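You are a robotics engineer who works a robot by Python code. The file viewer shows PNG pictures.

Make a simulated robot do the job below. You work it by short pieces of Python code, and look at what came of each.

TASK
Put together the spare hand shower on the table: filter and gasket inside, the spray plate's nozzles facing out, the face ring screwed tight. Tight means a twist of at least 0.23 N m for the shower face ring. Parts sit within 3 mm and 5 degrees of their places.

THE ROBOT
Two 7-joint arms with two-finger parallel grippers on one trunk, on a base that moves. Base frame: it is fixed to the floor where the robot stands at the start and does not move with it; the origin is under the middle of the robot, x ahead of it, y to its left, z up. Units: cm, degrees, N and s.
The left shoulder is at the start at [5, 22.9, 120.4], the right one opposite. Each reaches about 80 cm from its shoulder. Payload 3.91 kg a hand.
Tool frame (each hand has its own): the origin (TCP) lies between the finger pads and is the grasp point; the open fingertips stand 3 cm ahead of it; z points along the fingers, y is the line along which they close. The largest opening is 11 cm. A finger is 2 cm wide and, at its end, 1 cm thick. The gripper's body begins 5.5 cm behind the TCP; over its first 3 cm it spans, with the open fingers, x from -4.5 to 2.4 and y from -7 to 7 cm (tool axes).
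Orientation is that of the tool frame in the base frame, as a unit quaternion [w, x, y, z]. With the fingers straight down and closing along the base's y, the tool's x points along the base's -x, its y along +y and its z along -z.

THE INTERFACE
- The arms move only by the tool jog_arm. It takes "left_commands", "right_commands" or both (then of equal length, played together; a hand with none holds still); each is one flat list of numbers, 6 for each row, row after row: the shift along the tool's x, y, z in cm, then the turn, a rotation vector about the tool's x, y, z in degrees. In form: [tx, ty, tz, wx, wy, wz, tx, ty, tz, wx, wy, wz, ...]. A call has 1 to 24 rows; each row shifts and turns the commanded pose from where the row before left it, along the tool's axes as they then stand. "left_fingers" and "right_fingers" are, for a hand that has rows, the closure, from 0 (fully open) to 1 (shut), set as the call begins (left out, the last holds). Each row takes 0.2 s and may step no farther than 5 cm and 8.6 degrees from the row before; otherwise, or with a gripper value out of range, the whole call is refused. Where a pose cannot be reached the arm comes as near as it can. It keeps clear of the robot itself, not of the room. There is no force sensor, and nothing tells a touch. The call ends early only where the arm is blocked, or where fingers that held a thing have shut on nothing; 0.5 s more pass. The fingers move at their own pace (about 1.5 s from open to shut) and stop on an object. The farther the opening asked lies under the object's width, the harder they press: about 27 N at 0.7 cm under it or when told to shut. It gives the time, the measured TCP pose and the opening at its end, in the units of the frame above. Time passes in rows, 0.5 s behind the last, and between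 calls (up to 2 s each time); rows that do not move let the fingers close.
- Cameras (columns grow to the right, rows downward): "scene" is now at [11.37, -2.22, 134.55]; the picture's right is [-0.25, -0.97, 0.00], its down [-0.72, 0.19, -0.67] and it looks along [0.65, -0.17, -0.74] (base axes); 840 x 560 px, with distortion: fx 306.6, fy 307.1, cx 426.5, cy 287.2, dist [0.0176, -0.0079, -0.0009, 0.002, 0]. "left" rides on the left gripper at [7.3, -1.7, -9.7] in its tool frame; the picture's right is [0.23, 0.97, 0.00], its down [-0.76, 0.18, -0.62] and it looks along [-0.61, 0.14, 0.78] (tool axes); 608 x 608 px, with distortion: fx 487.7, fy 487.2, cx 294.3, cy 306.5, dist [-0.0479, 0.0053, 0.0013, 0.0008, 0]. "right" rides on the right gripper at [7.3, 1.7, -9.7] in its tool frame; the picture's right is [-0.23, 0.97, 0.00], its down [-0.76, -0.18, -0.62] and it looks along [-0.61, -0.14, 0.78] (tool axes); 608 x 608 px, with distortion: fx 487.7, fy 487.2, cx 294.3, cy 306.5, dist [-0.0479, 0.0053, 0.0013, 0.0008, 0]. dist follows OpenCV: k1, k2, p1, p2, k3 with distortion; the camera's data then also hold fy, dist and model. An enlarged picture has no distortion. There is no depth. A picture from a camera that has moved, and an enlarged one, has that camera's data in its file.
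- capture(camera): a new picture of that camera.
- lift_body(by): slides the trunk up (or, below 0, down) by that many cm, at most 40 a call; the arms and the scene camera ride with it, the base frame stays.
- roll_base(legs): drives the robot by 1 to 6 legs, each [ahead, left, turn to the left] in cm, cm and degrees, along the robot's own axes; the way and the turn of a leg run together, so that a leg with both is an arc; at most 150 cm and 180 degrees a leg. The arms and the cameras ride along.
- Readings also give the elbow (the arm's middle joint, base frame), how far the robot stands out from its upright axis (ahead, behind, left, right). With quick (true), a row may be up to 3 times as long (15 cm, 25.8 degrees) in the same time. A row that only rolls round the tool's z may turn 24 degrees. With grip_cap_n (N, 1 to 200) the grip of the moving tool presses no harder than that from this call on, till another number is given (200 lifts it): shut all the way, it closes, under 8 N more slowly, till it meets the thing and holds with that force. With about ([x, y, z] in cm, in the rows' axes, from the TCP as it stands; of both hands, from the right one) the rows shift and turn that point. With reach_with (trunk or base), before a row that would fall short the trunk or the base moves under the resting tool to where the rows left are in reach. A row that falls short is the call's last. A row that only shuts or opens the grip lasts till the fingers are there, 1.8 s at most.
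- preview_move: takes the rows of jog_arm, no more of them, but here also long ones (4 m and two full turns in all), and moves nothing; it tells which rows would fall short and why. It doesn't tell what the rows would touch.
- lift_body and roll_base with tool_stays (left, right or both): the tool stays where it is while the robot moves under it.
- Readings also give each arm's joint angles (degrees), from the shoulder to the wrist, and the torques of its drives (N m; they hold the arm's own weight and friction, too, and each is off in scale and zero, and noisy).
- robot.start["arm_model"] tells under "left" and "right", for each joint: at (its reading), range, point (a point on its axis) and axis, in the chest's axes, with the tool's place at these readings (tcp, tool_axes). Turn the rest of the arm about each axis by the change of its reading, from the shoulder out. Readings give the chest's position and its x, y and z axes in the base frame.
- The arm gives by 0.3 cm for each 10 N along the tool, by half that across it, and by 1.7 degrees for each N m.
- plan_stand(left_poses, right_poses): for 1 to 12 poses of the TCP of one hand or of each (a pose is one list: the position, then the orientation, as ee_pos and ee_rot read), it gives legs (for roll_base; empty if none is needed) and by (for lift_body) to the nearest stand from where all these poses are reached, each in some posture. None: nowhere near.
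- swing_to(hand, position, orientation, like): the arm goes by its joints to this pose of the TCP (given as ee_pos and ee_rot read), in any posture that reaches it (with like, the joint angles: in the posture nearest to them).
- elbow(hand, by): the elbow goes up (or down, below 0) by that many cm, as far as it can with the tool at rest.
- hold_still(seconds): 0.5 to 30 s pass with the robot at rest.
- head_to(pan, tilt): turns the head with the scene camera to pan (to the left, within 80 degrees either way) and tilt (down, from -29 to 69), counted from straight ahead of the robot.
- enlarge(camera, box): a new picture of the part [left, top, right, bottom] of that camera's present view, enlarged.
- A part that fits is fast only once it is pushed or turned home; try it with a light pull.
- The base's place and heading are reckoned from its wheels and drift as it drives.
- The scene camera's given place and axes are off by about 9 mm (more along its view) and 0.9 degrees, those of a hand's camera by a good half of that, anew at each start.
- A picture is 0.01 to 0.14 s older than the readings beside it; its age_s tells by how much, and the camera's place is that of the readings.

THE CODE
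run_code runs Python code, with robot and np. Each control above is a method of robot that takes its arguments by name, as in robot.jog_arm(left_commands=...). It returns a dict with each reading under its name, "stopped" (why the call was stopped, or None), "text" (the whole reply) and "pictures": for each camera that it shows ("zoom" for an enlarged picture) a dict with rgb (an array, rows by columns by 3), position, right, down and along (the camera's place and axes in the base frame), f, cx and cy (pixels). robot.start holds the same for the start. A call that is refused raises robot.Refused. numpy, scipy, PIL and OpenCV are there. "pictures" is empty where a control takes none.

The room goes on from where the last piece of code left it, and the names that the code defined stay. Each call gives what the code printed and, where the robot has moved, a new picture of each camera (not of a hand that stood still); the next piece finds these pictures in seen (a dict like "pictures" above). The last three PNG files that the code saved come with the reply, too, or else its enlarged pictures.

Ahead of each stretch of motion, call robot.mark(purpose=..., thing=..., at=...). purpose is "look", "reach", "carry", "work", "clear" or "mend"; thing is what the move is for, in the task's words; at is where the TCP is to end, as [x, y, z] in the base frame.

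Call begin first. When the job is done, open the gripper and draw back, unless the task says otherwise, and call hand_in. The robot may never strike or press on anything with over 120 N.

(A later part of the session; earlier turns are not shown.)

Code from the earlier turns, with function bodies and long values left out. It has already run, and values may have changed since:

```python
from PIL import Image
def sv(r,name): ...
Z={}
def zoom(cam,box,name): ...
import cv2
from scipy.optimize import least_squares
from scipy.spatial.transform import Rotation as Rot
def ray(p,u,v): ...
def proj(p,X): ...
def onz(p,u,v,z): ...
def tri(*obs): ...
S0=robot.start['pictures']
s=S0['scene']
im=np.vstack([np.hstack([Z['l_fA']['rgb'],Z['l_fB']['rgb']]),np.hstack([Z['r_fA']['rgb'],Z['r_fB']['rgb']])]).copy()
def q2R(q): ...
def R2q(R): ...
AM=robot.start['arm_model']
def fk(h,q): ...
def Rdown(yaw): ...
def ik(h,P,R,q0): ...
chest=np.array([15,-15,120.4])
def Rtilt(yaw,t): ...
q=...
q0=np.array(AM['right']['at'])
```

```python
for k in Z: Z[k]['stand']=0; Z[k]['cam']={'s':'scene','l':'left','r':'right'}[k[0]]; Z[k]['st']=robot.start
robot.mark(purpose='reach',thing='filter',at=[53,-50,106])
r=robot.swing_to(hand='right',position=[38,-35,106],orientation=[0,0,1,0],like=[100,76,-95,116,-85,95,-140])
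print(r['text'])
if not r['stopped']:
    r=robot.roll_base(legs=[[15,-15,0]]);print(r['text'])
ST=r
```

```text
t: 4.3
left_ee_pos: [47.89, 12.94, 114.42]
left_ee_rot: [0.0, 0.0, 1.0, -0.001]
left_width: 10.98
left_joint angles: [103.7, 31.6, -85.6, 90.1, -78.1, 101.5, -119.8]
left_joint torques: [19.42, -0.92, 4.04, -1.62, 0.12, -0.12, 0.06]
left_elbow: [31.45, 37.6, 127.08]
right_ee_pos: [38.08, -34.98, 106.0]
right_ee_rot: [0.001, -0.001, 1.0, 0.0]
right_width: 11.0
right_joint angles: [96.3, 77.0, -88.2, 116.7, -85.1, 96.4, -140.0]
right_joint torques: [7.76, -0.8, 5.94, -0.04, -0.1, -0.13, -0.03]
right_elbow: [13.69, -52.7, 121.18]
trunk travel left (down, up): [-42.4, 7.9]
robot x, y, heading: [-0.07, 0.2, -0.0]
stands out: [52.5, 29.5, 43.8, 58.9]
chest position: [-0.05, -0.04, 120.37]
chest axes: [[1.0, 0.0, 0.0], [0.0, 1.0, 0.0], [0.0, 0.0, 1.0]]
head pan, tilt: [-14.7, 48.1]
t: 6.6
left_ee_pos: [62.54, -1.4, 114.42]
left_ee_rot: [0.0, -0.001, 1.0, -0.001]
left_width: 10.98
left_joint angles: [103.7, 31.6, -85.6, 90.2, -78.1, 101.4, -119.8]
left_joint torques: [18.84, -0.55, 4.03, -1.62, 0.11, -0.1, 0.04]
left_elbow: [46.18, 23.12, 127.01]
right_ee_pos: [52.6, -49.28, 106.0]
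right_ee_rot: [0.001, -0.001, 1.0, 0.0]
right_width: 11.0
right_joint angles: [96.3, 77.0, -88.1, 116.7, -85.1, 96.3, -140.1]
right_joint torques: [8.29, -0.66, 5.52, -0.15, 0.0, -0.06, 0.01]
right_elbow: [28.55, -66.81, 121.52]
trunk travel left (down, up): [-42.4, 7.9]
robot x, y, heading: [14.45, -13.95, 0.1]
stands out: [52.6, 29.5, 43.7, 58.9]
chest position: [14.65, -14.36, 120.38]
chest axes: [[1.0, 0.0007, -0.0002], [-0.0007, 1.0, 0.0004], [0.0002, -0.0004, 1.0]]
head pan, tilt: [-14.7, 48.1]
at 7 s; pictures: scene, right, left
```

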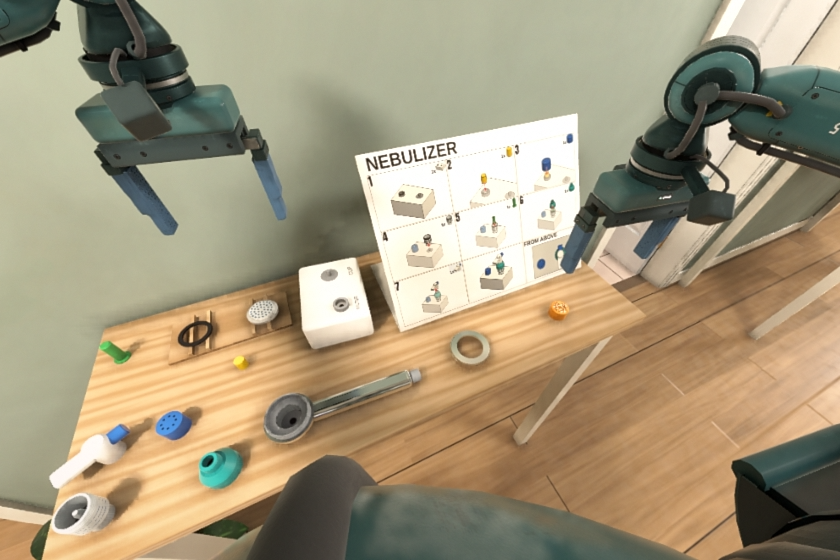

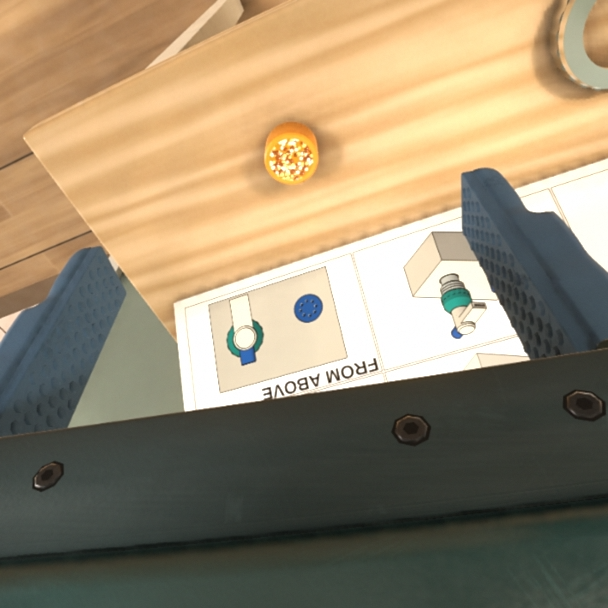

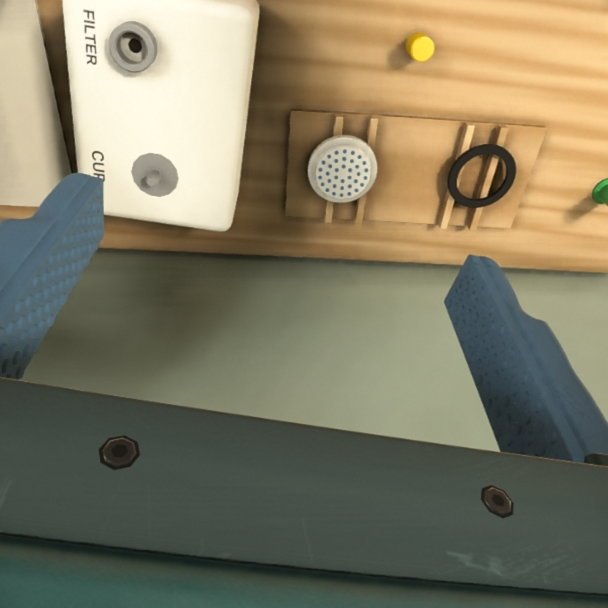

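```python
ST1=ST
def zoom(cam,box,name,save=True):
    r=robot.enlarge(camera=cam,box=[int(b) for b in box]);p=dict(r['pictures']['zoom'])
    p['stand']=1;p['cam']=cam;p['st']=ST;Z[name]=p
    if save: Image.fromarray(p['rgb']).save(name+'.png')
    return p
S1=dict(seen)
zoom('scene',[527,290,590,332],'s1_filt',0)
zoom('scene',[435,324,507,372],'s1_ring',0)
zoom('scene',[245,388,335,448],'s1_head',0)
zoom('scene',[230,290,296,334],'s1_plate',0)
zoom('scene',[163,311,229,355],'s1_gask',0)
zoom('right',[242,103,342,203],'r1_filt',0)
zoom('right',[508,0,608,100],'r1_ring',0)
zoom('left',[292,120,392,220],'l1_plate',0)
zoom('left',[432,125,532,225],'l1_gask',0)
def mosaic(names,fn,cols=2,ims=None):
    ims=ims or [Z[n]['rgb'] for n in names];h=max(i.shape[0] for i in ims);w=max(i.shape[1] for i in ims)
    rows=(len(ims)+cols-1)//cols;M=np.zeros((h*rows,w*cols,3),np.uint8)
    for k,i in enumerate(ims): M[h*(k//cols):h*(k//cols)+i.shape[0],w*(k%cols):w*(k%cols)+i.shape[1]]=i
    Image.fromarray(M).save(fn)
mosaic(['s1_head'],'a.png',1)
mosaic(['s1_filt','s1_ring','s1_plate','s1_gask'],'b.png')
mosaic(['r1_filt','r1_ring','l1_plate','l1_gask'],'c.png')
```

```text
at 7 s; pictures: a.png, b.png, c.png
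```

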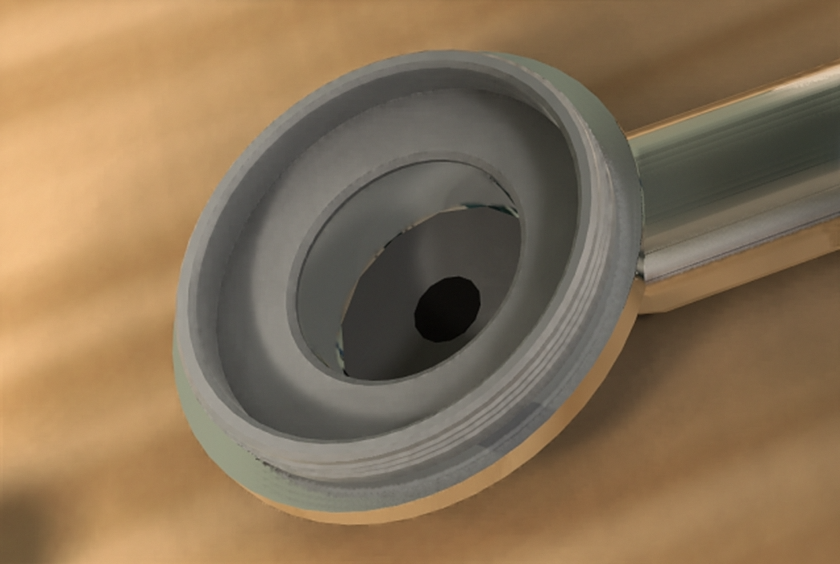

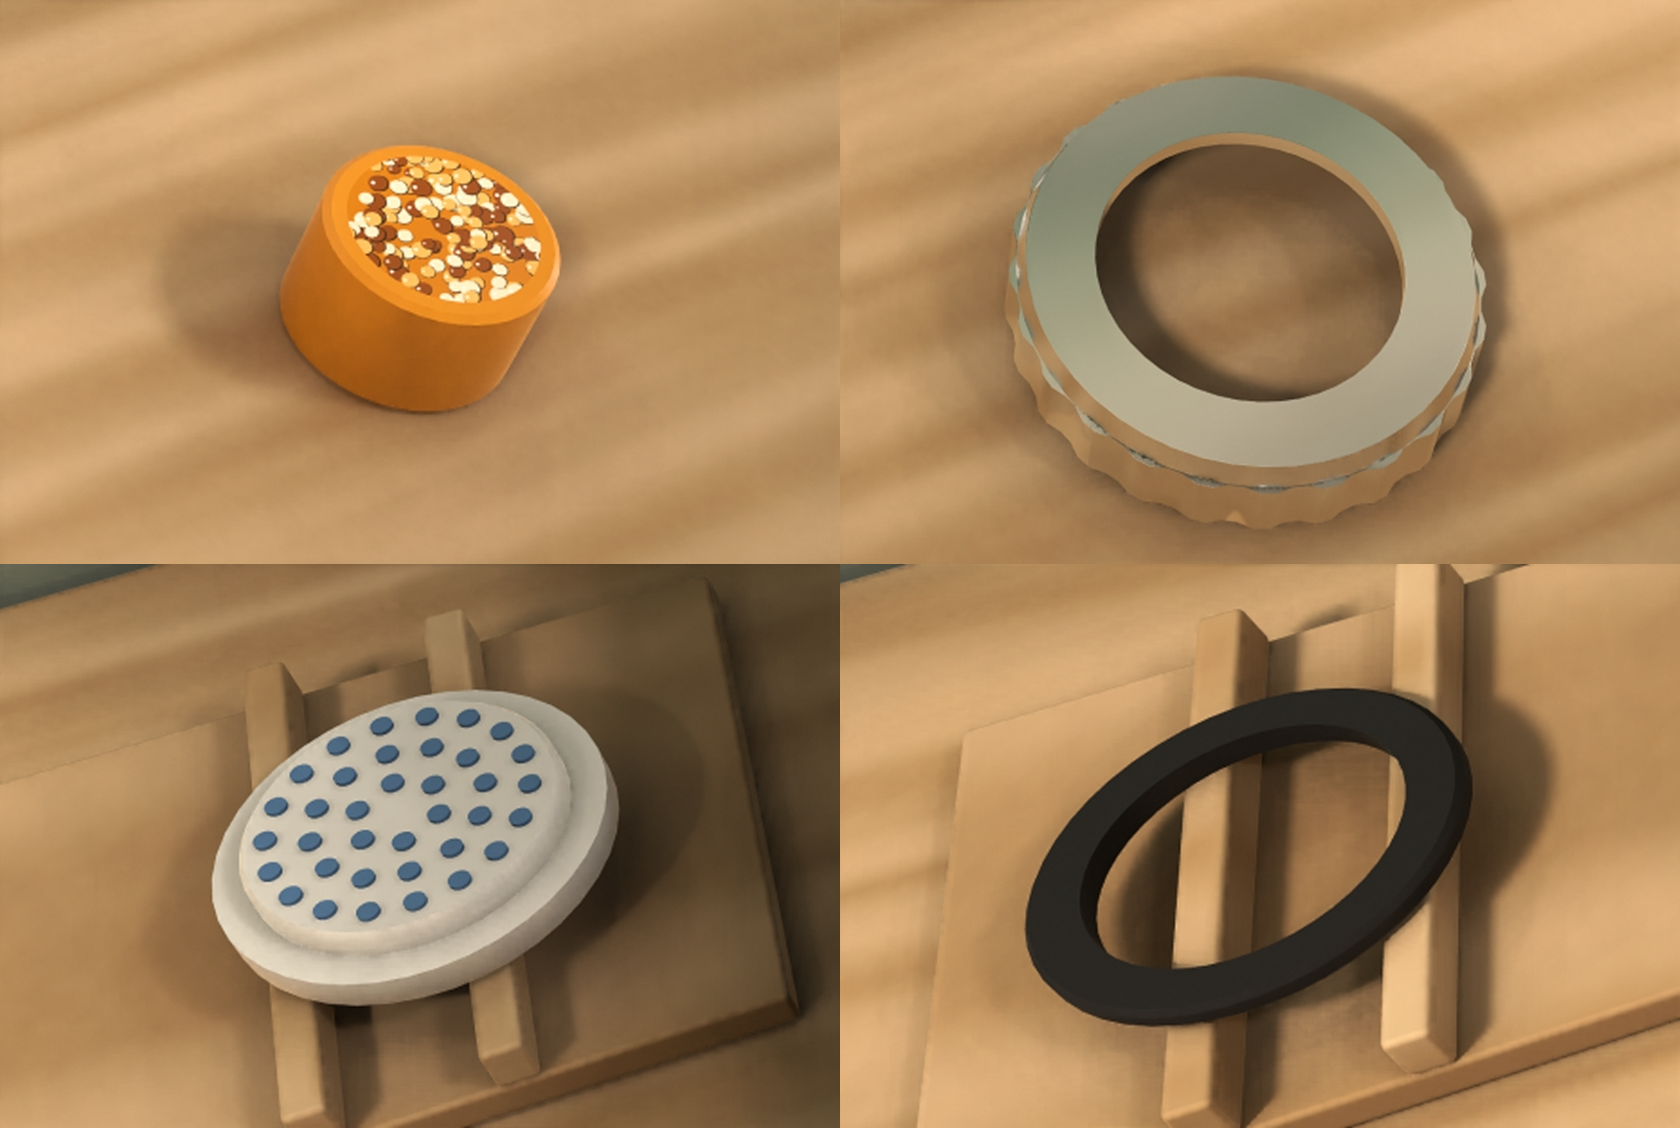

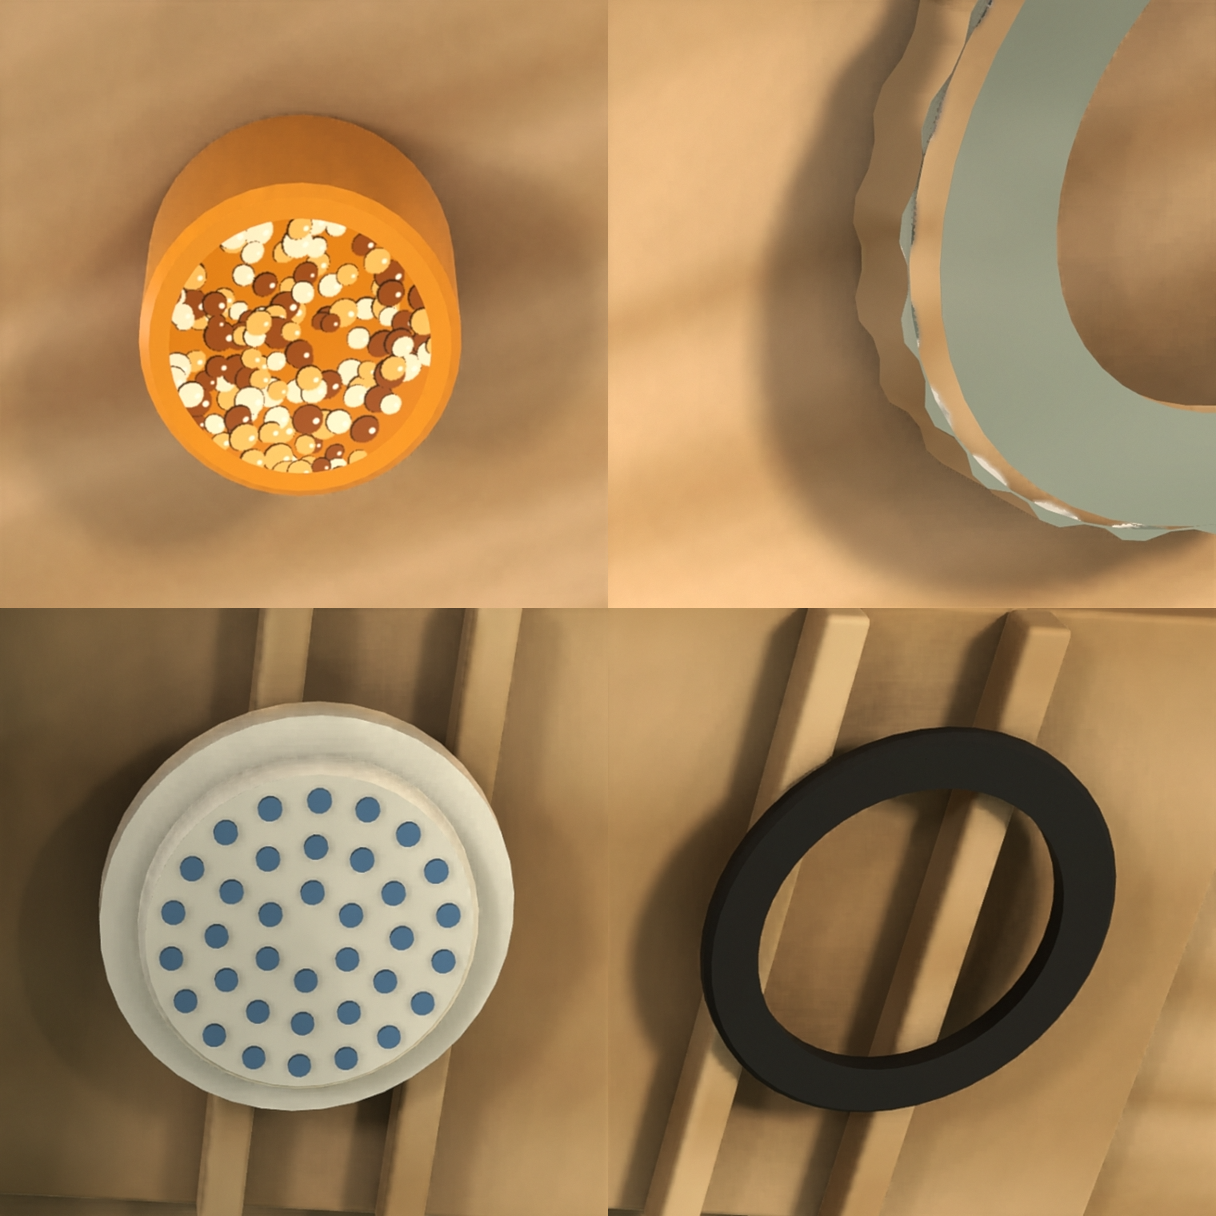

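```python
from scipy.ndimage import map_coordinates, gaussian_filter
OBS=[]  # (pic, obj, circle, pts)
def ob(pic,obj,**cs):
    for c,pts in cs.items(): OBS.append([pic,obj,c,np.array(pts,float)])
ob('s_head','head',hole=[(384,343),(416,318),(448,341)],well=[(293,285),(410,187),(513,262),(390,362)],rin=[(203,270),(410,96),(582,220),(370,386)],seat=[(218,280),(260,187),(420,127),(520,155)],rout=[(188,260),(240,150),(410,79),(540,120)],fl=[(172,310),(230,418),(390,465),(540,410),(631,270)])
ob('s1_head','head',hole=[(414,317),(456,277),(481,300),(440,342),(424,291),(470,326)],well=[(296,300),(440,160),(521,235),(370,380),(340,207)],rin=[(195,320),(455,68),(580,190),(320,440)],seat=[(216,330),(250,215),(340,125),(450,88)],rout=[(177,310),(220,185),(320,85),(440,50)],fl=[(173,350),(220,467),(350,511),(530,435),(642,230),(600,97)])
ob('l_head','head',hole=[(323,78),(345,53),(386,96),(362,122),(333,107),(375,66)],well=[(206,60),(345,221),(422,140),(250,175)],rin=[(104,40),(345,308),(473,150)],seat=[(127,50),(160,170),(230,255)],rout=[(84,40),(115,165),(200,270),(300,319)],fl=[(380,339),(539,160),(520,60)])
o=lambda pts,dx,dy:[(a-dx,b-dy) for a,b in pts]
ob('s_ring','ring',ri=[(283,243),(410,153),(591,280),(465,367)],ro=[(216,230),(395,108),(661,295),(480,418)])
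ob('r_ring','ring',ri=[(169,320),(312,191),(455,320),(312,450)],ro=[(104,315),(312,129),(521,315),(312,504)],rb=[(320,76),(270,81),(372,84),(215,98),(168,129)])
ob('s1_ring','ring',ri=o([(1096,255),(1238,133),(1405,280),(1265,401)],840,0),ro=o([(1026,255),(1235,76),(1476,290),(1270,467)],840,0),rb=o([(1258,529),(1320,523),(1195,521),(1378,503),(1133,502)],840,0))
ob('r1_ring','ring',ri=o([(1057,235),(1080,110),(1130,20),(1100,360),(1190,404)],608,0),ro=o([(940,270),(965,130),(1015,15),(985,435),(1100,515)],608,0))
ob('s_filt','filt',fp=[(333,193),(390,153),(517,233),(460,267)],ft=[(310,200),(465,286),(534,240),(370,261)],fb=[(263,300),(320,364),(405,387),(460,372)])
ob('s1_filt','filt',fp=[(347,207),(410,157),(541,255),(480,303)],ft=[(323,205),(480,325),(560,262),(380,292)],fb=[(280,305),(340,384),(432,411),(485,394)])
ob('r1_filt','filt',fp=[(168,348),(300,219),(432,346),(302,473)],ft=[(139,340),(300,182),(461,340),(300,495)],fb=[(300,114),(200,152),(400,152),(160,208),(441,208)])
ob('r_filt','filt',fp=[(258,281),(363,360),(305,416)],ft=[(255,261),(384,360),(305,427)],fb=[(300,189),(380,222),(240,206),(414,280)])
ob('l_gask','gask',gi=[(181,300),(437,322),(315,421)],gib=[(305,215)][:0]+[(315,406),(230,380),(400,380)],go=[(134,305),(483,315),(315,451)],gob=[(305,165),(220,184),(400,190)])
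ob('l1_gask','gask',gi=o([(940,789),(800,857),(1064,890),(880,1070)],608,608),gib=o([(1054,880),(875,1056),(1000,995)],608,608),go=o([(1116,875),(860,1111),(1040,1029)],608,608),gob=o([(701,965),(770,811),(950,727)],608,608))
ob('s1_gask','gask',gi=o([(1080,915),(1330,724),(1406,790),(1165,968)],840,564),gib=o([(1097,915),(1335,740),(1190,789)],840,564),go=o([(1025,925),(1150,758),(1350,688)],840,564),gob=o([(1472,790),(1160,1025),(1350,951)],840,564))
ob('l_plate','plate',pn=[(275,240),(409,321),(319,428),(177,320),(204,263),(388,408),(208,382),(357,264)],po=[(127,285),(275,173),(482,340),(340,453)],pb=[(280,154),(400,186),(200,170)])
ob('l1_plate','plate',pn=o([(319,800),(448,915),(299,1065),(173,912),(225,832),(422,1003),(214,1035),(408,834)],0,608),po=o([(100,915),(315,715),(514,900),(300,1110)],0,608),pb=o([(315,701),(200,738),(430,737)],0,608))
ob('s1_plate','plate',pn=o([(427,716),(530,783),(368,911),(264,840),(301,773),(497,850),(291,895),(501,731)],0,564),po=o([(212,880),(490,690),(607,790),(340,982)],0,564),pb=o([(355,1005),(619,815),(520,954)],0,564))
FING=[('l_fA',(1,-1),(318,94)),('l_fA',(-1,-1),(321,270)),('l_fB',(1,1),(184,79)),('l_fB',(-1,1),(107,219)),
      ('r_fA',(1,-1),(313,84)),('r_fA',(-1,-1),(389,226)),('r_fB',(1,1),(159,109)),('r_fB',(-1,1),(161,288))]
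PAR={};PRI={}
def par(n,v,sig=None,mu=None):
    if n not in PAR:
        PAR[n]=np.array(v,float)
        if sig is not None: PRI[n]=(np.array(v if mu is None else mu,float),np.array(sig,float))
par('cam_scene',[0]*6,[.5,.5,.8,.55,.55,.55]);par('cam_left',[0]*6,[.3,.3,.45,.32,.32,.32]);par('cam_right',[0]*6,[.3,.3,.45,.32,.32,.32])
par('stand0',[0,0,0],[.6,.6,.5]);par('fing',[.93,0,3.0],[.08,.03,.04])
for n,v in dict(head=(48.5,-2),ring=(52.8,-32),filt=(55.6,-50.5),gask=(67.2,15),plate=(69.8,3.9)).items(): par('o_'+n,v)
for n,v in dict(hole=(85.5,.5),well=(87,1.7),rin=(88,2.8),seat=(87,2.8),rout=(88,3.1),fl=(87,3.5),ri=(87,2.2),ro=(87,3.3),rb=(85.3,3.5),fp=(87.5,1.3),ft=(87.4,1.6),fb=(85.3,1.6),gi=(87.7,2),gib=(87.3,2),go=(87.7,2.7),gob=(87.3,2.7),pn=(88,1.8),po=(87.7,2.7),pb=(87.3,2.7)).items(): par('c_'+n,v)
TIES=[('ft','fb',1,.01),('gi','gib',1,.01),('go','gob',1,.01),('po','pb',1,.01),('rin','seat',1,.01),('rb','fb',0,.06),('gob','pb',0,.05)]
def posekey(p): return 'n_%s_%s'%(p['cam'],'_'.join('%.2f'%x for x in p['position']))
def corr(p,P=None):
    P=P or PAR
    R=np.stack([p['right'],p['down'],p['along']],1);e=P['cam_'+p['cam']]+P.get(posekey(p),np.zeros(6))
    pos=np.array(p['position'])+R@e[:3];R=R@Rot.from_rotvec(np.radians(e[3:])).as_matrix()
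    if p['stand']==0:
        s=P['stand0'];Rz=Rot.from_euler('z',s[2],degrees=True).as_matrix();pos=Rz@pos+[s[0],s[1],0];R=Rz@R
    q=dict(p);q.update(position=pos,right=R[:,0],down=R[:,1],along=R[:,2]);return q
def circ(c,z,r,a): return np.stack([c[0]+r*np.cos(a),c[1]+r*np.sin(a),z+0*a],1)
def cres(q,c,z,r,pts,full=False):
    d=np.outer((pts[:,0]-q['cx'])/q['f'],q['right'])+np.outer((pts[:,1]-q['cy'])/q['f'],q['down'])+q['along']
    X=q['position']+d*((z-q['position'][2])/d[:,2])[:,None];a=np.arctan2(X[:,1]-c[1],X[:,0]-c[0])
    u=proj(q,circ(c,z,r,a));t=proj(q,circ(c,z,r,a+.01))-u;t/=np.linalg.norm(t,axis=1)[:,None];n=np.stack([t[:,1],-t[:,0]],1)
    e=((pts-u)*n).sum(1)
    return (e,n,u) if full else e
def oc(P,obj,c):
    o_=P['o_'+obj];z,r=P['c_'+c];return o_,z+(o_[2] if len(o_)>2 else 0),r
def solve(verbose=True):
    for pic in set(x[0] for x in OBS)|set(x[0] for x in FING): par(posekey(Z[pic]),[0]*6,[.04]*3+[.06]*3)
    keys=list(PAR);idx=np.cumsum([0]+[len(PAR[k]) for k in keys])
    def un(x): return {k:x[idx[i]:idx[i+1]] for i,k in enumerate(keys)}
    def f(x):
        P=un(x);Q={};res=[]
        for pic,obj,c,pts in OBS:
            if pic not in Q: Q[pic]=corr(Z[pic],P)
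            res.append(cres(Q[pic],*oc(P,obj,c),pts)/1.5)
        for pic,(sx,sy),uv in FING:
            p=Z[pic];h=p['cam'];st=p['st'];P2={'cam_'+h:P['cam_'+h],'stand0':np.zeros(3)};a,dy,zt=P['fing']
            X=np.array(st[h+'_ee_pos'])+q2R(st[h+'_ee_rot'])@[sx*a,sy*(st[h+'_width']/2+dy),zt]
            res.append((proj(corr(p,P2),X)[0]-uv)/(p['f']/400))
        for a,b,i,s in TIES: res.append([(P['c_'+a][i]-P['c_'+b][i])/s])
        for g in EXTRA: res.append(np.atleast_1d(g(P)))
        for k,(m,s) in PRI.items(): res.append((P[k]-m)/s)
        return np.concatenate(res)
    r=least_squares(f,np.concatenate([PAR[k] for k in keys]),loss='soft_l1',f_scale=2,max_nfev=30)
    PAR.update(un(r.x));sd=un(np.sqrt(np.diag(np.linalg.pinv(r.jac.T@r.jac))))
    print('cost',round(r.cost,1),'n',len(r.fun))
    for k in keys:
        if k[:2]!='n_' and (verbose or k[0]=='o' or k[:3]=='cam'): print(k,PAR[k].round(2),'+-',sd[k].round(2))
    for pic,obj,c,pts in OBS:
        e=cres(corr(Z[pic]),*oc(PAR,obj,c),pts)
        if abs(e).max()>4: print('  off',pic,c,e.round(0))
EXTRA=[]
import time;t0=time.time();solve();print(time.time()-t0)
```

```text
cost 85.4 n 333
cam_scene [-0.5  -0.21  2.21  0.31  0.02 -0.21] +- [0.1  0.14 0.11 0.13 0.1  0.11]
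cam_left [ 0.03 -0.26 -0.1  -0.27 -0.19 -0.05] +- [0.04 0.05 0.09 0.16 0.13 0.1 ]
cam_right [ 0.45 -0.01 -0.29  0.    0.29 -0.45] +- [0.05 0.05 0.1  0.15 0.15 0.1 ]
stand0 [-0.48  0.35  0.  ] +- [0.08 0.09 0.06]
fing [ 0.97 -0.    3.  ] +- [0.02 0.03 0.04]
o_head [47.91 -1.51] +- [0.08 0.08]
o_ring [ 52.67 -30.78] +- [0.08 0.06]
o_filt [ 56.06 -49.66] +- [0.09 0.07]
o_gask [67.22 15.21] +- [0.12 0.11]
o_plate [69.18  4.13] +- [0.11 0.08]
c_hole [86.21  0.5 ] +- [0.14 0.01]
c_well [88.02  1.65] +- [0.14 0.01]
c_rin [88.94  2.76] +- [0.14 0.01]
c_seat [88.16  2.76] +- [0.14 0.01]
c_rout [88.97  3.02] +- [0.14 0.03]
c_fl [87.99  3.44] +- [0.14 0.01]
c_ri [87.28  2.26] +- [0.13 0.01]
c_ro [87.31  3.29] +- [0.13 0.01]
c_rb [85.93  3.53] +- [0.16 0.04]
c_fp [88.09  1.3 ] +- [0.15 0.01]
c_ft [87.98  1.59] +- [0.15 0.01]
c_fb [85.97  1.59] +- [0.16 0.01]
c_gi [87.51  2.  ] +- [0.15 0.01]
c_gib [87.08  2.01] +- [0.16 0.01]
c_go [87.34  2.72] +- [0.16 0.02]
c_gob [87.28  2.72] +- [0.15 0.02]
c_pn [88.23  1.8 ] +- [0.14 0.01]
c_po [87.75  2.7 ] +- [0.15 0.01]
c_pb [87.23  2.7 ] +- [0.15 0.01]
  off s_head rin [-5.  2. -2.  2.]
  off s_head fl [ 1.  0. -0.  4. -0.]
  off l_head seat [ 1. -4. -7.]
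  off s1_ring rb [ 0.  0. -0. -1. -5.]
  off s1_gask gob [-2. -1.  4.]
20.994873523712158
at 7 s; pictures: none, as the robot has not moved
```

```python
from scipy.spatial.transform import Slerp
def pose(h): return np.array(ST[h+'_ee_pos'],float),q2R(ST[h+'_ee_rot'])
def rows_from(P,R,L):
    out=[]
    for P1,R1 in L:
        out+=list(R.T@(P1-P))+list(np.degrees(Rot.from_matrix(R.T@R1).as_rotvec()));P,R=P1,R1
    return [float(x) for x in out]
def ease(n):
    t=np.arange(1,n+1)/n;return 0.35*t+0.65*(3*t*t-2*t**3)
def path(h,pts,R1,n,rot_end=1.0,rot_start=0.0):
    """smooth path: pts = control points (corners get rounded), last is the goal"""
    P0,R0=pose(h);C=np.array([P0]+[np.array(p,float) for p in pts])
    for _ in range(4):
        if len(C)>2:
            N=[C[0]]
            for i in range(1,len(C)-1):
                a,b=C[i-1]-C[i],C[i+1]-C[i];N+=[C[i]+a*.25,C[i]+b*.25]
            C=np.array(N+[C[-1]])
    d=np.r_[0,np.cumsum(np.linalg.norm(np.diff(C,axis=0),axis=1))]
    R1=R0 if R1 is None else R1;sl=Slerp([0,1],Rot.from_matrix([R0,R1]))
    L=[(np.array([np.interp(s*d[-1],d,C[:,k]) for k in range(3)]),sl(np.clip((s-rot_start)/(rot_end-rot_start),0,1)).as_matrix()) for s in ease(n)]
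    return rows_from(P0,R0,L)
def clo(w): return float(1-w/11.0)
def show(r):
    print('t',r['t'],'stopped',r['stopped'])
    for h in('left','right'):
        R=q2R(r[h+'_ee_rot']);print(' ',h,r[h+'_ee_pos'],'yaw %.1f'%np.degrees(np.arctan2(-R[1,0],-R[0,0])),'z',R[:,2].round(3),'w',r[h+'_width'],'q',r[h+'_joint angles'],'tq',r[h+'_joint torques'])
def jog(**k):
    global ST
    r=robot.jog_arm(**k);ST=r;show(r);return r
F=PAR['o_filt'];G=PAR['o_gask']
rr=path('right',[[F[0],F[1],98],[F[0],F[1],93.5]],Rdown(0),9)
rl=path('left',[[G[0],G[1],104],[G[0],G[1],97]],Rdown(10),9)
print(np.abs(np.reshape(rl,(-1,6))).max(0),np.linalg.norm(np.reshape(rl,(-1,6))[:,:3],axis=1).max())
print(robot.preview_move(left_commands=rl,right_commands=rr)['text'])
robot.mark(purpose='reach',thing='filter',at=[F[0],F[1],90.4])
r=jog(left_commands=rl,right_commands=rr,left_fingers=clo(7.0),right_fingers=clo(5.2))
```

```text
[1.08978918 2.98249169 2.84676727 0.01677612 0.00146772 1.45094424] 3.8397151404422862
every row is in reach
t 8.8 stopped None
  left [67.32, 15.46, 96.82] yaw 9.6 z [ 0.004  0.004 -1.   ] w 7.02 q [87.0, 48.8, -93.6, 83.3, -91.7, 84.0, -135.6] tq [18.94, 0.5, 4.09, 0.57, 0.12, -0.14, 0.06]
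  right [56.09, -49.57, 93.62] yaw 0.2 z [ 0.002  0.004 -1.   ] w 5.16 q [81.7, 71.1, -94.4, 107.5, -96.3, 78.9, -143.0] tq [8.92, 1.59, 5.87, 0.92, -0.12, -0.19, -0.05]
at 9 s; pictures: scene, right, left
```

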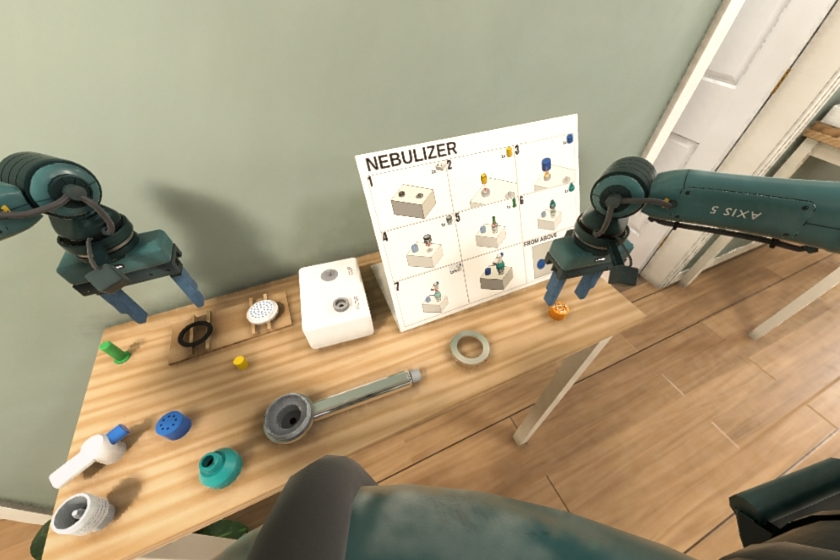

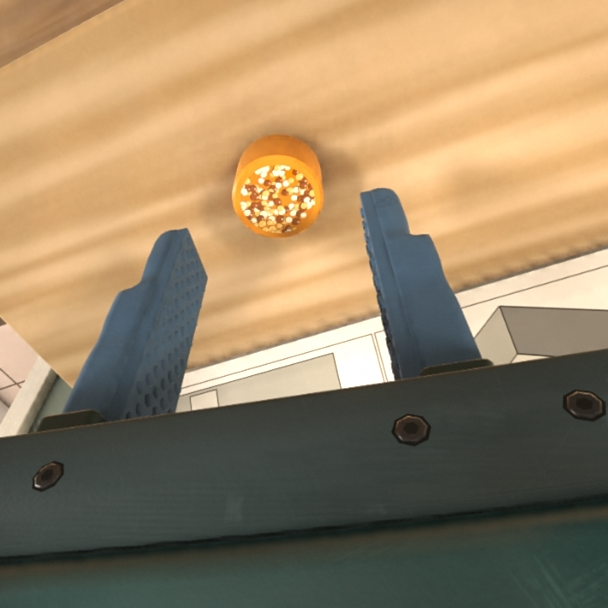

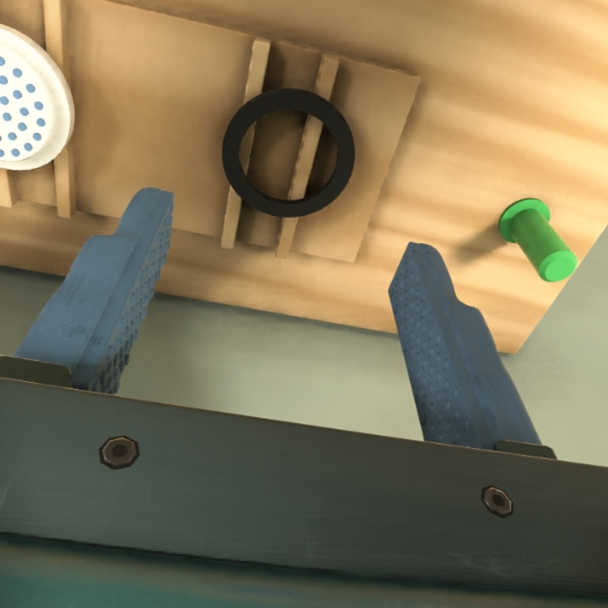

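```python
r=robot.capture(camera='left');print(r.keys());print(r['text'])
MOUNT={}
for h in('left','right'):
    L=[]
    for st,p in((robot.start,S0[h]),):
        R=q2R(st[h+'_ee_rot']);MOUNT[h]=(R.T@(p['position']-st[h+'_ee_pos']),R.T@np.stack([p['right'],p['down'],p['along']],1))
def tcp_of(p,h):
    t,M=MOUNT[h];R=Rot.from_matrix(np.stack([p['right'],p['down'],p['along']],1)@M.T).as_matrix();return p['position']-R@t,R
for h in('left','right'):
    P,R=tcp_of(seen[h],h);print(h,P.round(2),R[:,2].round(4),np.degrees(np.arctan2(-R[1,0],-R[0,0])), 'earlier',tcp_of(S1[h],h)[0].round(2),ST1[h+'_ee_pos'])
def refresh():
    global ST
    ST=dict(ST)
    for h in('left','right'):
        P,R=tcp_of(robot.capture(camera=h)['pictures'][h],h);ST[h+'_ee_pos']=list(P.round(3));ST[h+'_ee_rot']=R2q(R)
refresh()
CIR=dict(head=['hole','well','rin','seat','rout','fl'],ring=['ri','ro','rb'],filt=['fp','ft','fb'],gask=['gi','gib','go'],plate=['pn','po','pb'])
def overlay(name,objs,fing=True):
    p=Z[name];q=corr(p);im=p['rgb'].copy();a=np.radians(np.arange(0,360,10.))
    def dot(X,col):
        for u,v in proj(q,X):
            if abs(u)<5000 and abs(v)<5000: cv2.circle(im,(int(round(u)),int(round(v))),1,col,-1)
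    for o_ in objs:
        for i,c in enumerate(CIR[o_]): dot(circ(*oc(PAR,o_,c),a),[(255,0,0),(0,255,0),(0,120,255)][i%3])
    if fing:
        st=p['st'];fa,dy,zt=PAR['fing']
        for h in('left','right'):
            dot(np.array([np.array(st[h+'_ee_pos'])+q2R(st[h+'_ee_rot'])@[sx*fa,sy*(st[h+'_width']/2+dy),zt] for sx in(-1,-.5,0,.5,1) for sy in(-1,1)]),(255,0,255))
    return im
zoom('right',[210,118,346,254],'r2_filt',0);zoom('right',[165,130,395,360],'r2_f',0)
zoom('left',[210,75,366,231],'l2_gask',0);zoom('left',[140,100,440,400],'l2_f',0);zoom('left',[0,15,165,180],'l2_plate',0)
zoom('scene',[100,255,220,335],'s2_lf',0);zoom('scene',[525,265,615,325],'s2_rf',0)
mosaic(None,'a.png',2,[overlay('r2_filt',['filt']),overlay('r2_f',[]),overlay('l2_gask',['gask']),overlay('l2_f',[])])
mosaic(None,'b.png',1,[overlay('s2_lf',[]),overlay('s2_rf',[])])
mosaic(None,'c.png',1,[overlay('l2_plate',['plate'])])
```

```text
dict_keys(['stopped', 'text', 'taken', 'pictures'])
taken
left [67.34 15.41 96.94] [ 0.0067  0.0035 -1.    ] 9.831696696892672 earlier [ 62.53  -1.42 114.46] [62.54, -1.4, 114.42]
right [ 56.13 -49.52  93.57] [ 0.0031  0.0016 -1.    ] 0.2278366736788747 earlier [ 52.61 -49.21 105.96] [52.6, -49.28, 106.0]
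at 9 s; pictures: a.png, b.png, c.png
```

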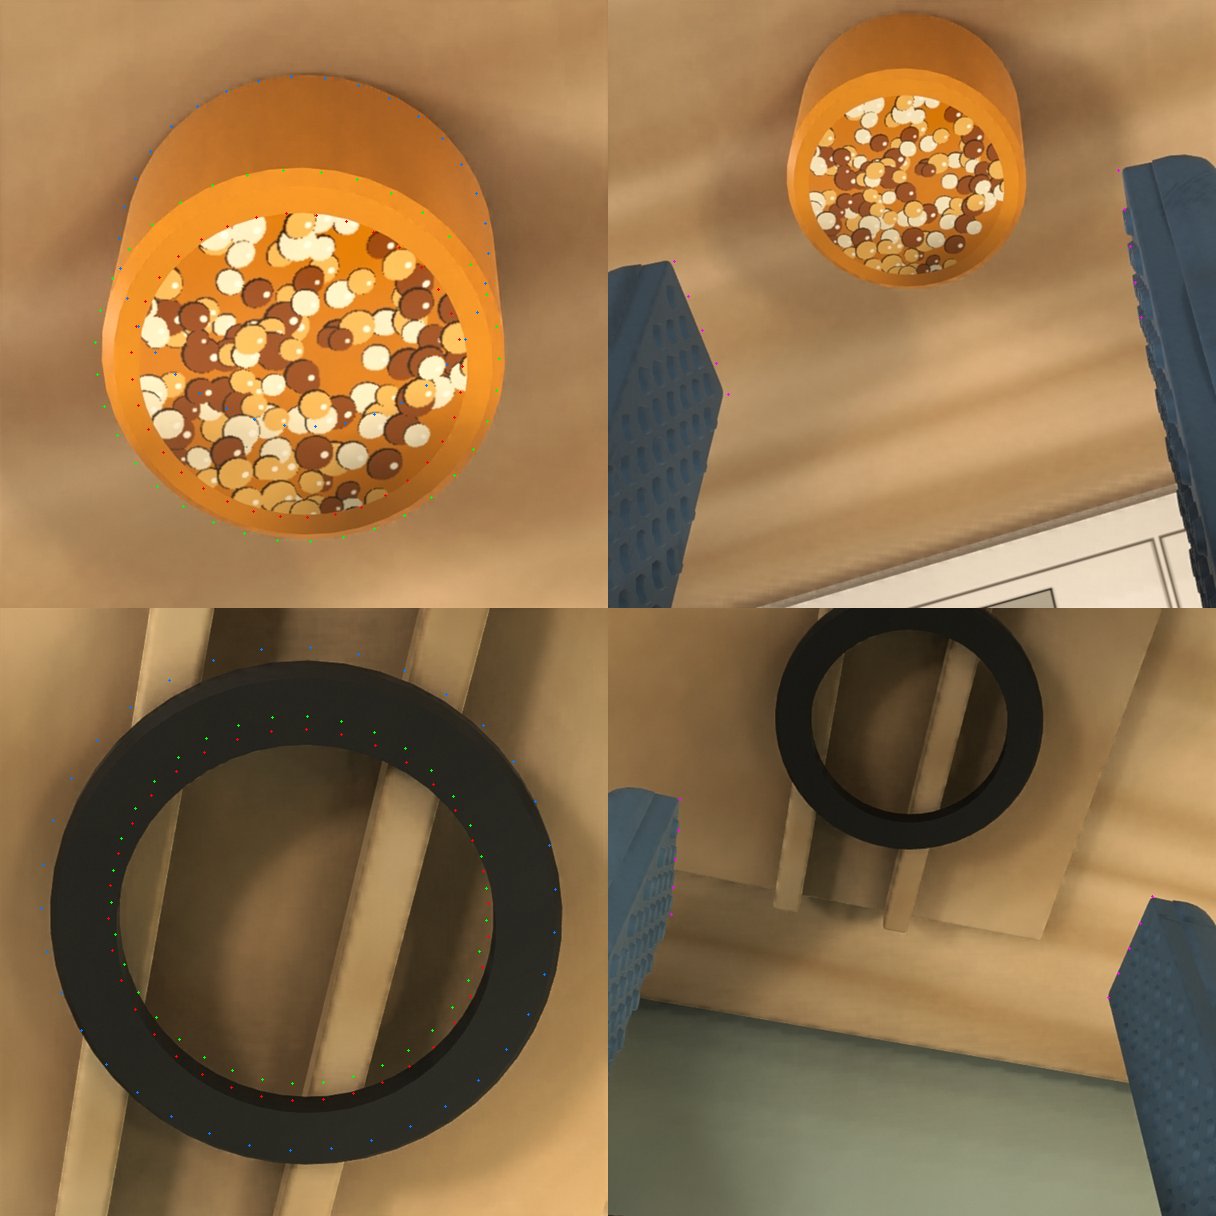

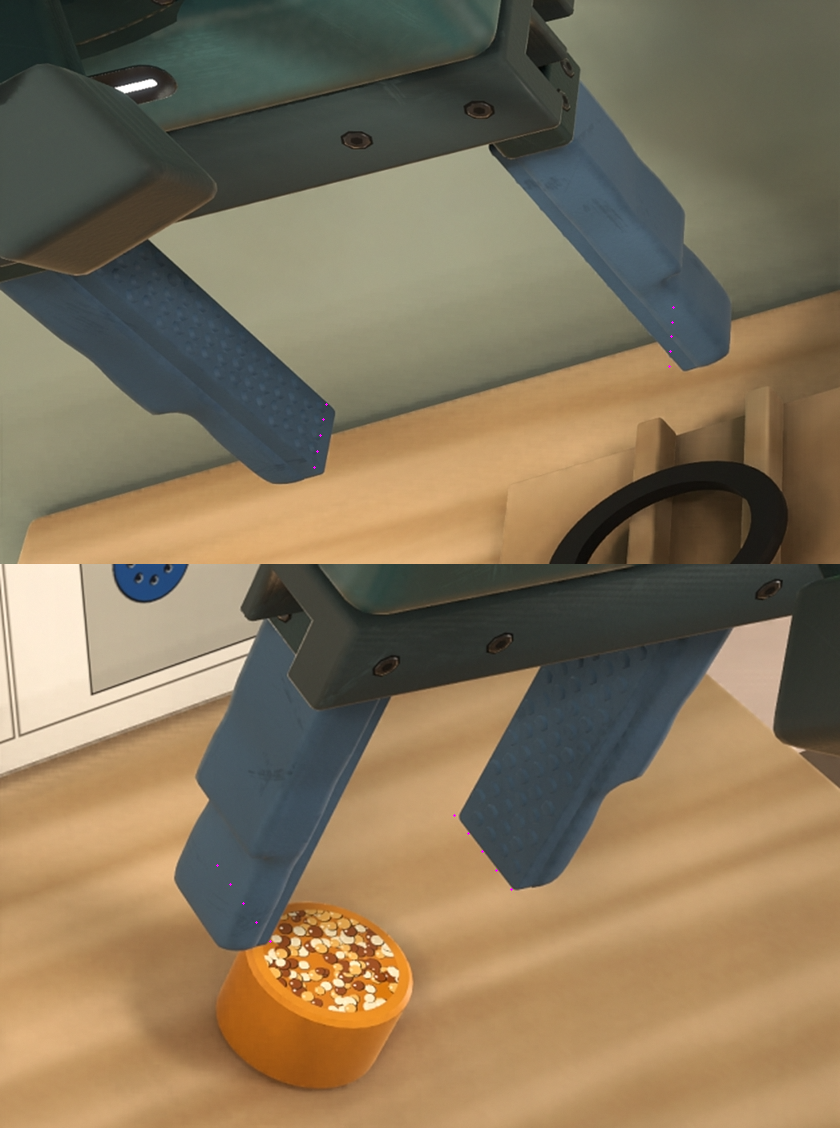

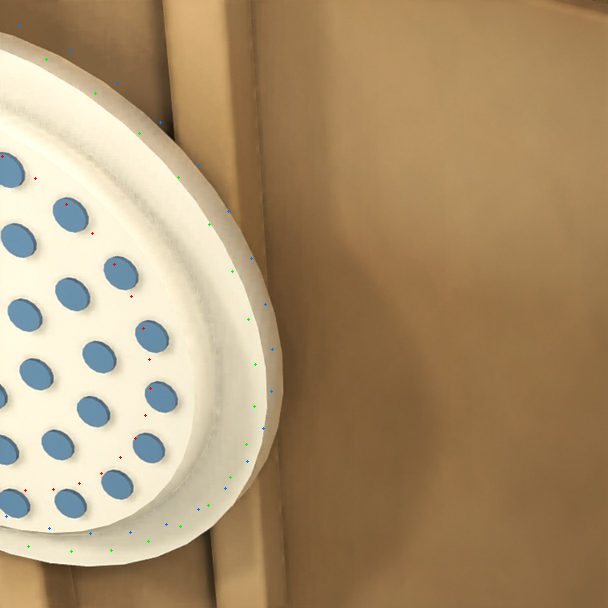

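```python
ob('r2_filt','filt',fp=[(138,365),(303,213),(467,365),(305,514)],ft=[(102,355),(300,168),(505,355),(305,540)],fb=[(305,74),(200,107),(410,106),(140,183),(470,178)])
ob('l2_gask','gask',gi=o([(305,744),(118,920),(494,920),(305,1112)],0,608),gib=o([(305,1096),(200,1064),(410,1066)],0,608),go=o([(50,915),(562,915),(305,1164)],0,608),gob=o([(305,660),(150,713),(460,711)],0,608))
ob('l2_plate','plate',pn=[(70,215),(120,274),(151,337),(161,397),(148,448),(117,485),(70,504),(13,504)],po=[(267,390),(85,566),(200,536)],pb=[(283,380),(0,34)])
FING=[(a,b,c,Z[a]['cam']) for a,b,c in [f[:3] for f in FING]]
FING+=[('r2_f',(1,-1),(671-608,261),'right'),('r2_f',(-1,-1),(724-608,394),'right'),('r2_f',(1,1),(1122-608,168),'right'),
('l2_f',(1,-1),(680-608,797-608),'left'),('l2_f',(1,1),(1152-608,896-608),'left'),('l2_f',(-1,1),(1108-608,996-608),'left'),
('s2_lf',(1,1),(324,474),'left'),('s2_lf',(-1,1),(336,410),'left'),('s2_lf',(1,-1),(683,372),'left'),
('s2_rf',(1,-1),(516,890-564),'right'),('s2_rf',(-1,-1),(459,818-564),'right')]
def solve(verbose=True):
    for pic in set(x[0] for x in OBS)|set(x[0] for x in FING): par(posekey(Z[pic]),[0]*6,[.04]*3+[.07]*3)
    B=[]
    for pic,obj,c,pts in OBS:
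        p=Z[pic];B.append((['cam_'+p['cam'],posekey(p),'o_'+obj,'c_'+c]+(['stand0'] if p['stand']==0 else []),lambda P,p=p,obj=obj,c=c,pts=pts:cres(corr(p,P),*oc(P,obj,c),pts)/(1.5*max(1,np.sqrt(len(pts)/6)))))
    def ff(P,p,sx,sy,uv,h):
        st=p['st'];a,dy,zt=P['fing'];X=np.array(st[h+'_ee_pos'])+q2R(st[h+'_ee_rot'])@[sx*a,sy*(st[h+'_width']/2+dy),zt]
        if p['cam']==h: return (proj(corr(p,{'cam_'+h:P['cam_'+h],'stand0':np.zeros(3)}),X)[0]-uv)/(p['f']/500)
        return (proj(corr(p,P),X)[0]-uv)/(p['f']/600)
    for pic,(sx,sy),uv,h in FING:
        p=Z[pic];B.append((['cam_'+p['cam'],posekey(p),'fing'],lambda P,a=(p,sx,sy,uv,h):ff(P,*a)))
    for a,b,i,s in TIES: B.append((['c_'+a,'c_'+b],lambda P,a=a,b=b,i=i,s=s:np.array([(P['c_'+a][i]-P['c_'+b][i])/s])))
    B+=EXTRA
    for k,(m,s) in PRI.items(): B.append(([k],lambda P,k=k,m=m,s=s:(P[k]-m)/s))
    keys=list(PAR);idx=dict(zip(keys,np.cumsum([0]+[len(PAR[k]) for k in keys])));N=sum(len(PAR[k]) for k in keys)
    for k in keys: PAR[k]=PAR[k].copy()
    for it in range(6):
        H=np.eye(N)*1e-6;g=np.zeros(N);cost=0;n=0
        for ks,f in B:
            r0=f(PAR);w=(1+(r0/2)**2)**-.5;cols=[];J=[]
            for k in ks:
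                for j in range(len(PAR[k])):
                    PAR[k][j]+=1e-4;J.append((f(PAR)-r0)/1e-4);PAR[k][j]-=1e-4;cols.append(idx[k]+j)
            J=np.array(J);H[np.ix_(cols,cols)]+=(J*w)@J.T;g[cols]+=(J*w)@r0;cost+=(w*r0*r0).sum();n+=len(r0)
        dx=-np.linalg.solve(H,g)
        for k in keys: PAR[k]+=dx[idx[k]:idx[k]+len(PAR[k])]
        if abs(dx).max()<.003:break
    sd=np.sqrt(np.diag(np.linalg.inv(H)));print('cost',round(cost,1),'n',n)
    for k in keys:
        if k[:2]!='n_' and (verbose or k[0]=='o' or k[:3]=='cam'): print(k,PAR[k].round(2),'+-',sd[idx[k]:idx[k]+len(PAR[k])].round(2))
    for pic,obj,c,pts in OBS:
        e=cres(corr(Z[pic]),*oc(PAR,obj,c),pts)
        if np.sqrt((e*e).mean())>3.5: print('  off',pic,c,e.round(0))
t0=time.time();solve();print(time.time()-t0)
```

```text
cost 179.3 n 412
cam_scene [-0.5  -0.24  2.1   0.33 -0.04 -0.13] +- [0.09 0.12 0.07 0.12 0.08 0.06]
cam_left [ 0.   -0.27 -0.21 -0.4  -0.11 -0.  ] +- [0.03 0.04 0.07 0.11 0.1  0.07]
cam_right [ 0.45 -0.   -0.37 -0.03  0.32 -0.4 ] +- [0.03 0.04 0.07 0.11 0.11 0.07]
stand0 [-0.48  0.38  0.01] +- [0.06 0.07 0.06]
fing [0.97 0.04 3.  ] +- [0.01 0.02 0.04]
o_head [47.92 -1.42] +- [0.05 0.05]
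o_ring [ 52.67 -30.72] +- [0.05 0.04]
o_filt [ 56.06 -49.63] +- [0.06 0.04]
o_gask [67.25 15.31] +- [0.06 0.05]
o_plate [69.22  4.22] +- [0.06 0.04]
c_hole [86.29  0.5 ] +- [0.1  0.01]
c_well [88.1   1.65] +- [0.1  0.01]
c_rin [89.02  2.76] +- [0.1  0.01]
c_seat [88.24  2.76] +- [0.1  0.01]
c_rout [89.05  3.02] +- [0.1  0.02]
c_fl [88.07  3.45] +- [0.1  0.01]
c_ri [87.32  2.26] +- [0.09 0.01]
c_ro [87.35  3.29] +- [0.09 0.01]
c_rb [85.94  3.52] +- [0.11 0.03]
c_fp [88.11  1.3 ] +- [0.1  0.01]
c_ft [88.    1.59] +- [0.1  0.01]
c_fb [85.97  1.58] +- [0.1  0.01]
c_gi [87.62  2.  ] +- [0.1  0.01]
c_gib [87.21  2.01] +- [0.1  0.01]
c_go [87.47  2.72] +- [0.1  0.01]
c_gob [87.39  2.72] +- [0.1  0.01]
c_pn [88.32  1.8 ] +- [0.09 0.01]
c_po [87.83  2.7 ] +- [0.09 0.01]
c_pb [87.32  2.7 ] +- [0.09 0.01]
  off l_head seat [ 1. -4. -7.]
0.9965283870697021
at 9 s; pictures: none, as the robot has not moved
```

```python
F=PAR['o_filt'];H=PAR['o_head']
robot.mark(purpose='reach',thing='filter',at=[F[0],F[1],90.4])
r=jog(right_commands=path('right',[[F[0],F[1],90.4]],Rdown(0),4))
r=jog(right_commands=[0]*6,right_fingers=1.0,grip_cap_n=12)
STgrip=ST
zoom('right',[165,130,395,360],'r3_f',0)
mosaic(None,'a.png',1,[overlay('r3_f',['filt'])])
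rr=path('right',[[F[0],F[1],98],[50,-25,99],[H[0],H[1],98.5],[H[0],H[1],95.2]],Rdown(-10),20,rot_start=.1,rot_end=.9)
print(np.linalg.norm(np.reshape(rr,(-1,6))[:,:3],axis=1).max());pv=robot.preview_move(right_commands=rr)['text'];print(pv)
if 2.7<r['right_width']<3.4 and 'every row is in reach' in pv:
    robot.mark(purpose='carry',thing='filter',at=[H[0],H[1],92.2])
    r=jog(right_commands=rr)
```

```text
t 10.0 stopped None
  left [67.3, 15.45, 96.85] yaw 9.6 z [ 0.004  0.004 -1.   ] w 7.02 q [87.0, 48.8, -93.5, 83.3, -91.7, 84.0, -135.6] tq [18.74, 0.18, 4.17, 0.16, 0.08, -0.11, 0.05]
  right [56.05, -49.76, 90.33] yaw -0.1 z [-0.002  0.002 -1.   ] w 5.16 q [78.0, 69.9, -95.8, 105.3, -98.4, 74.8, -143.1] tq [9.01, 2.55, 5.64, 1.42, -0.1, -0.13, 0.06]
t 11.6 stopped None
  left [67.31, 15.44, 96.85] yaw 9.6 z [ 0.004  0.004 -1.   ] w 7.02 q [87.0, 48.8, -93.5, 83.3, -91.7, 84.0, -135.6] tq [18.73, 0.38, 4.05, 0.08, 0.1, -0.12, 0.06]
  right [56.02, -49.75, 90.33] yaw -0.1 z [-0.002  0.002 -1.   ] w 3.08 q [78.0, 69.9, -95.8, 105.4, -98.4, 74.8, -143.0] tq [9.45, 2.0, 5.64, 0.89, -0.01, -0.06, -0.01]
3.7194408546663067
every row is in reach
t 16.0 stopped None
  left [67.31, 15.44, 96.85] yaw 9.6 z [ 0.004  0.004 -1.   ] w 7.02 q [87.2, 48.8, -93.5, 83.4, -91.6, 84.2, -135.6] tq [18.6, 0.47, 4.23, -0.11, 0.12, -0.12, 0.06]
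  right [47.97, -1.49, 95.15] yaw -9.8 z [-0.002  0.002 -1.   ] w 3.09 q [83.5, -7.0, -95.0, 89.8, -96.3, 85.6, -72.8] tq [11.64, -0.39, 6.24, 0.84, -0.06, -0.14, 0.03]
at 16 s; pictures: scene, right, a.png
```

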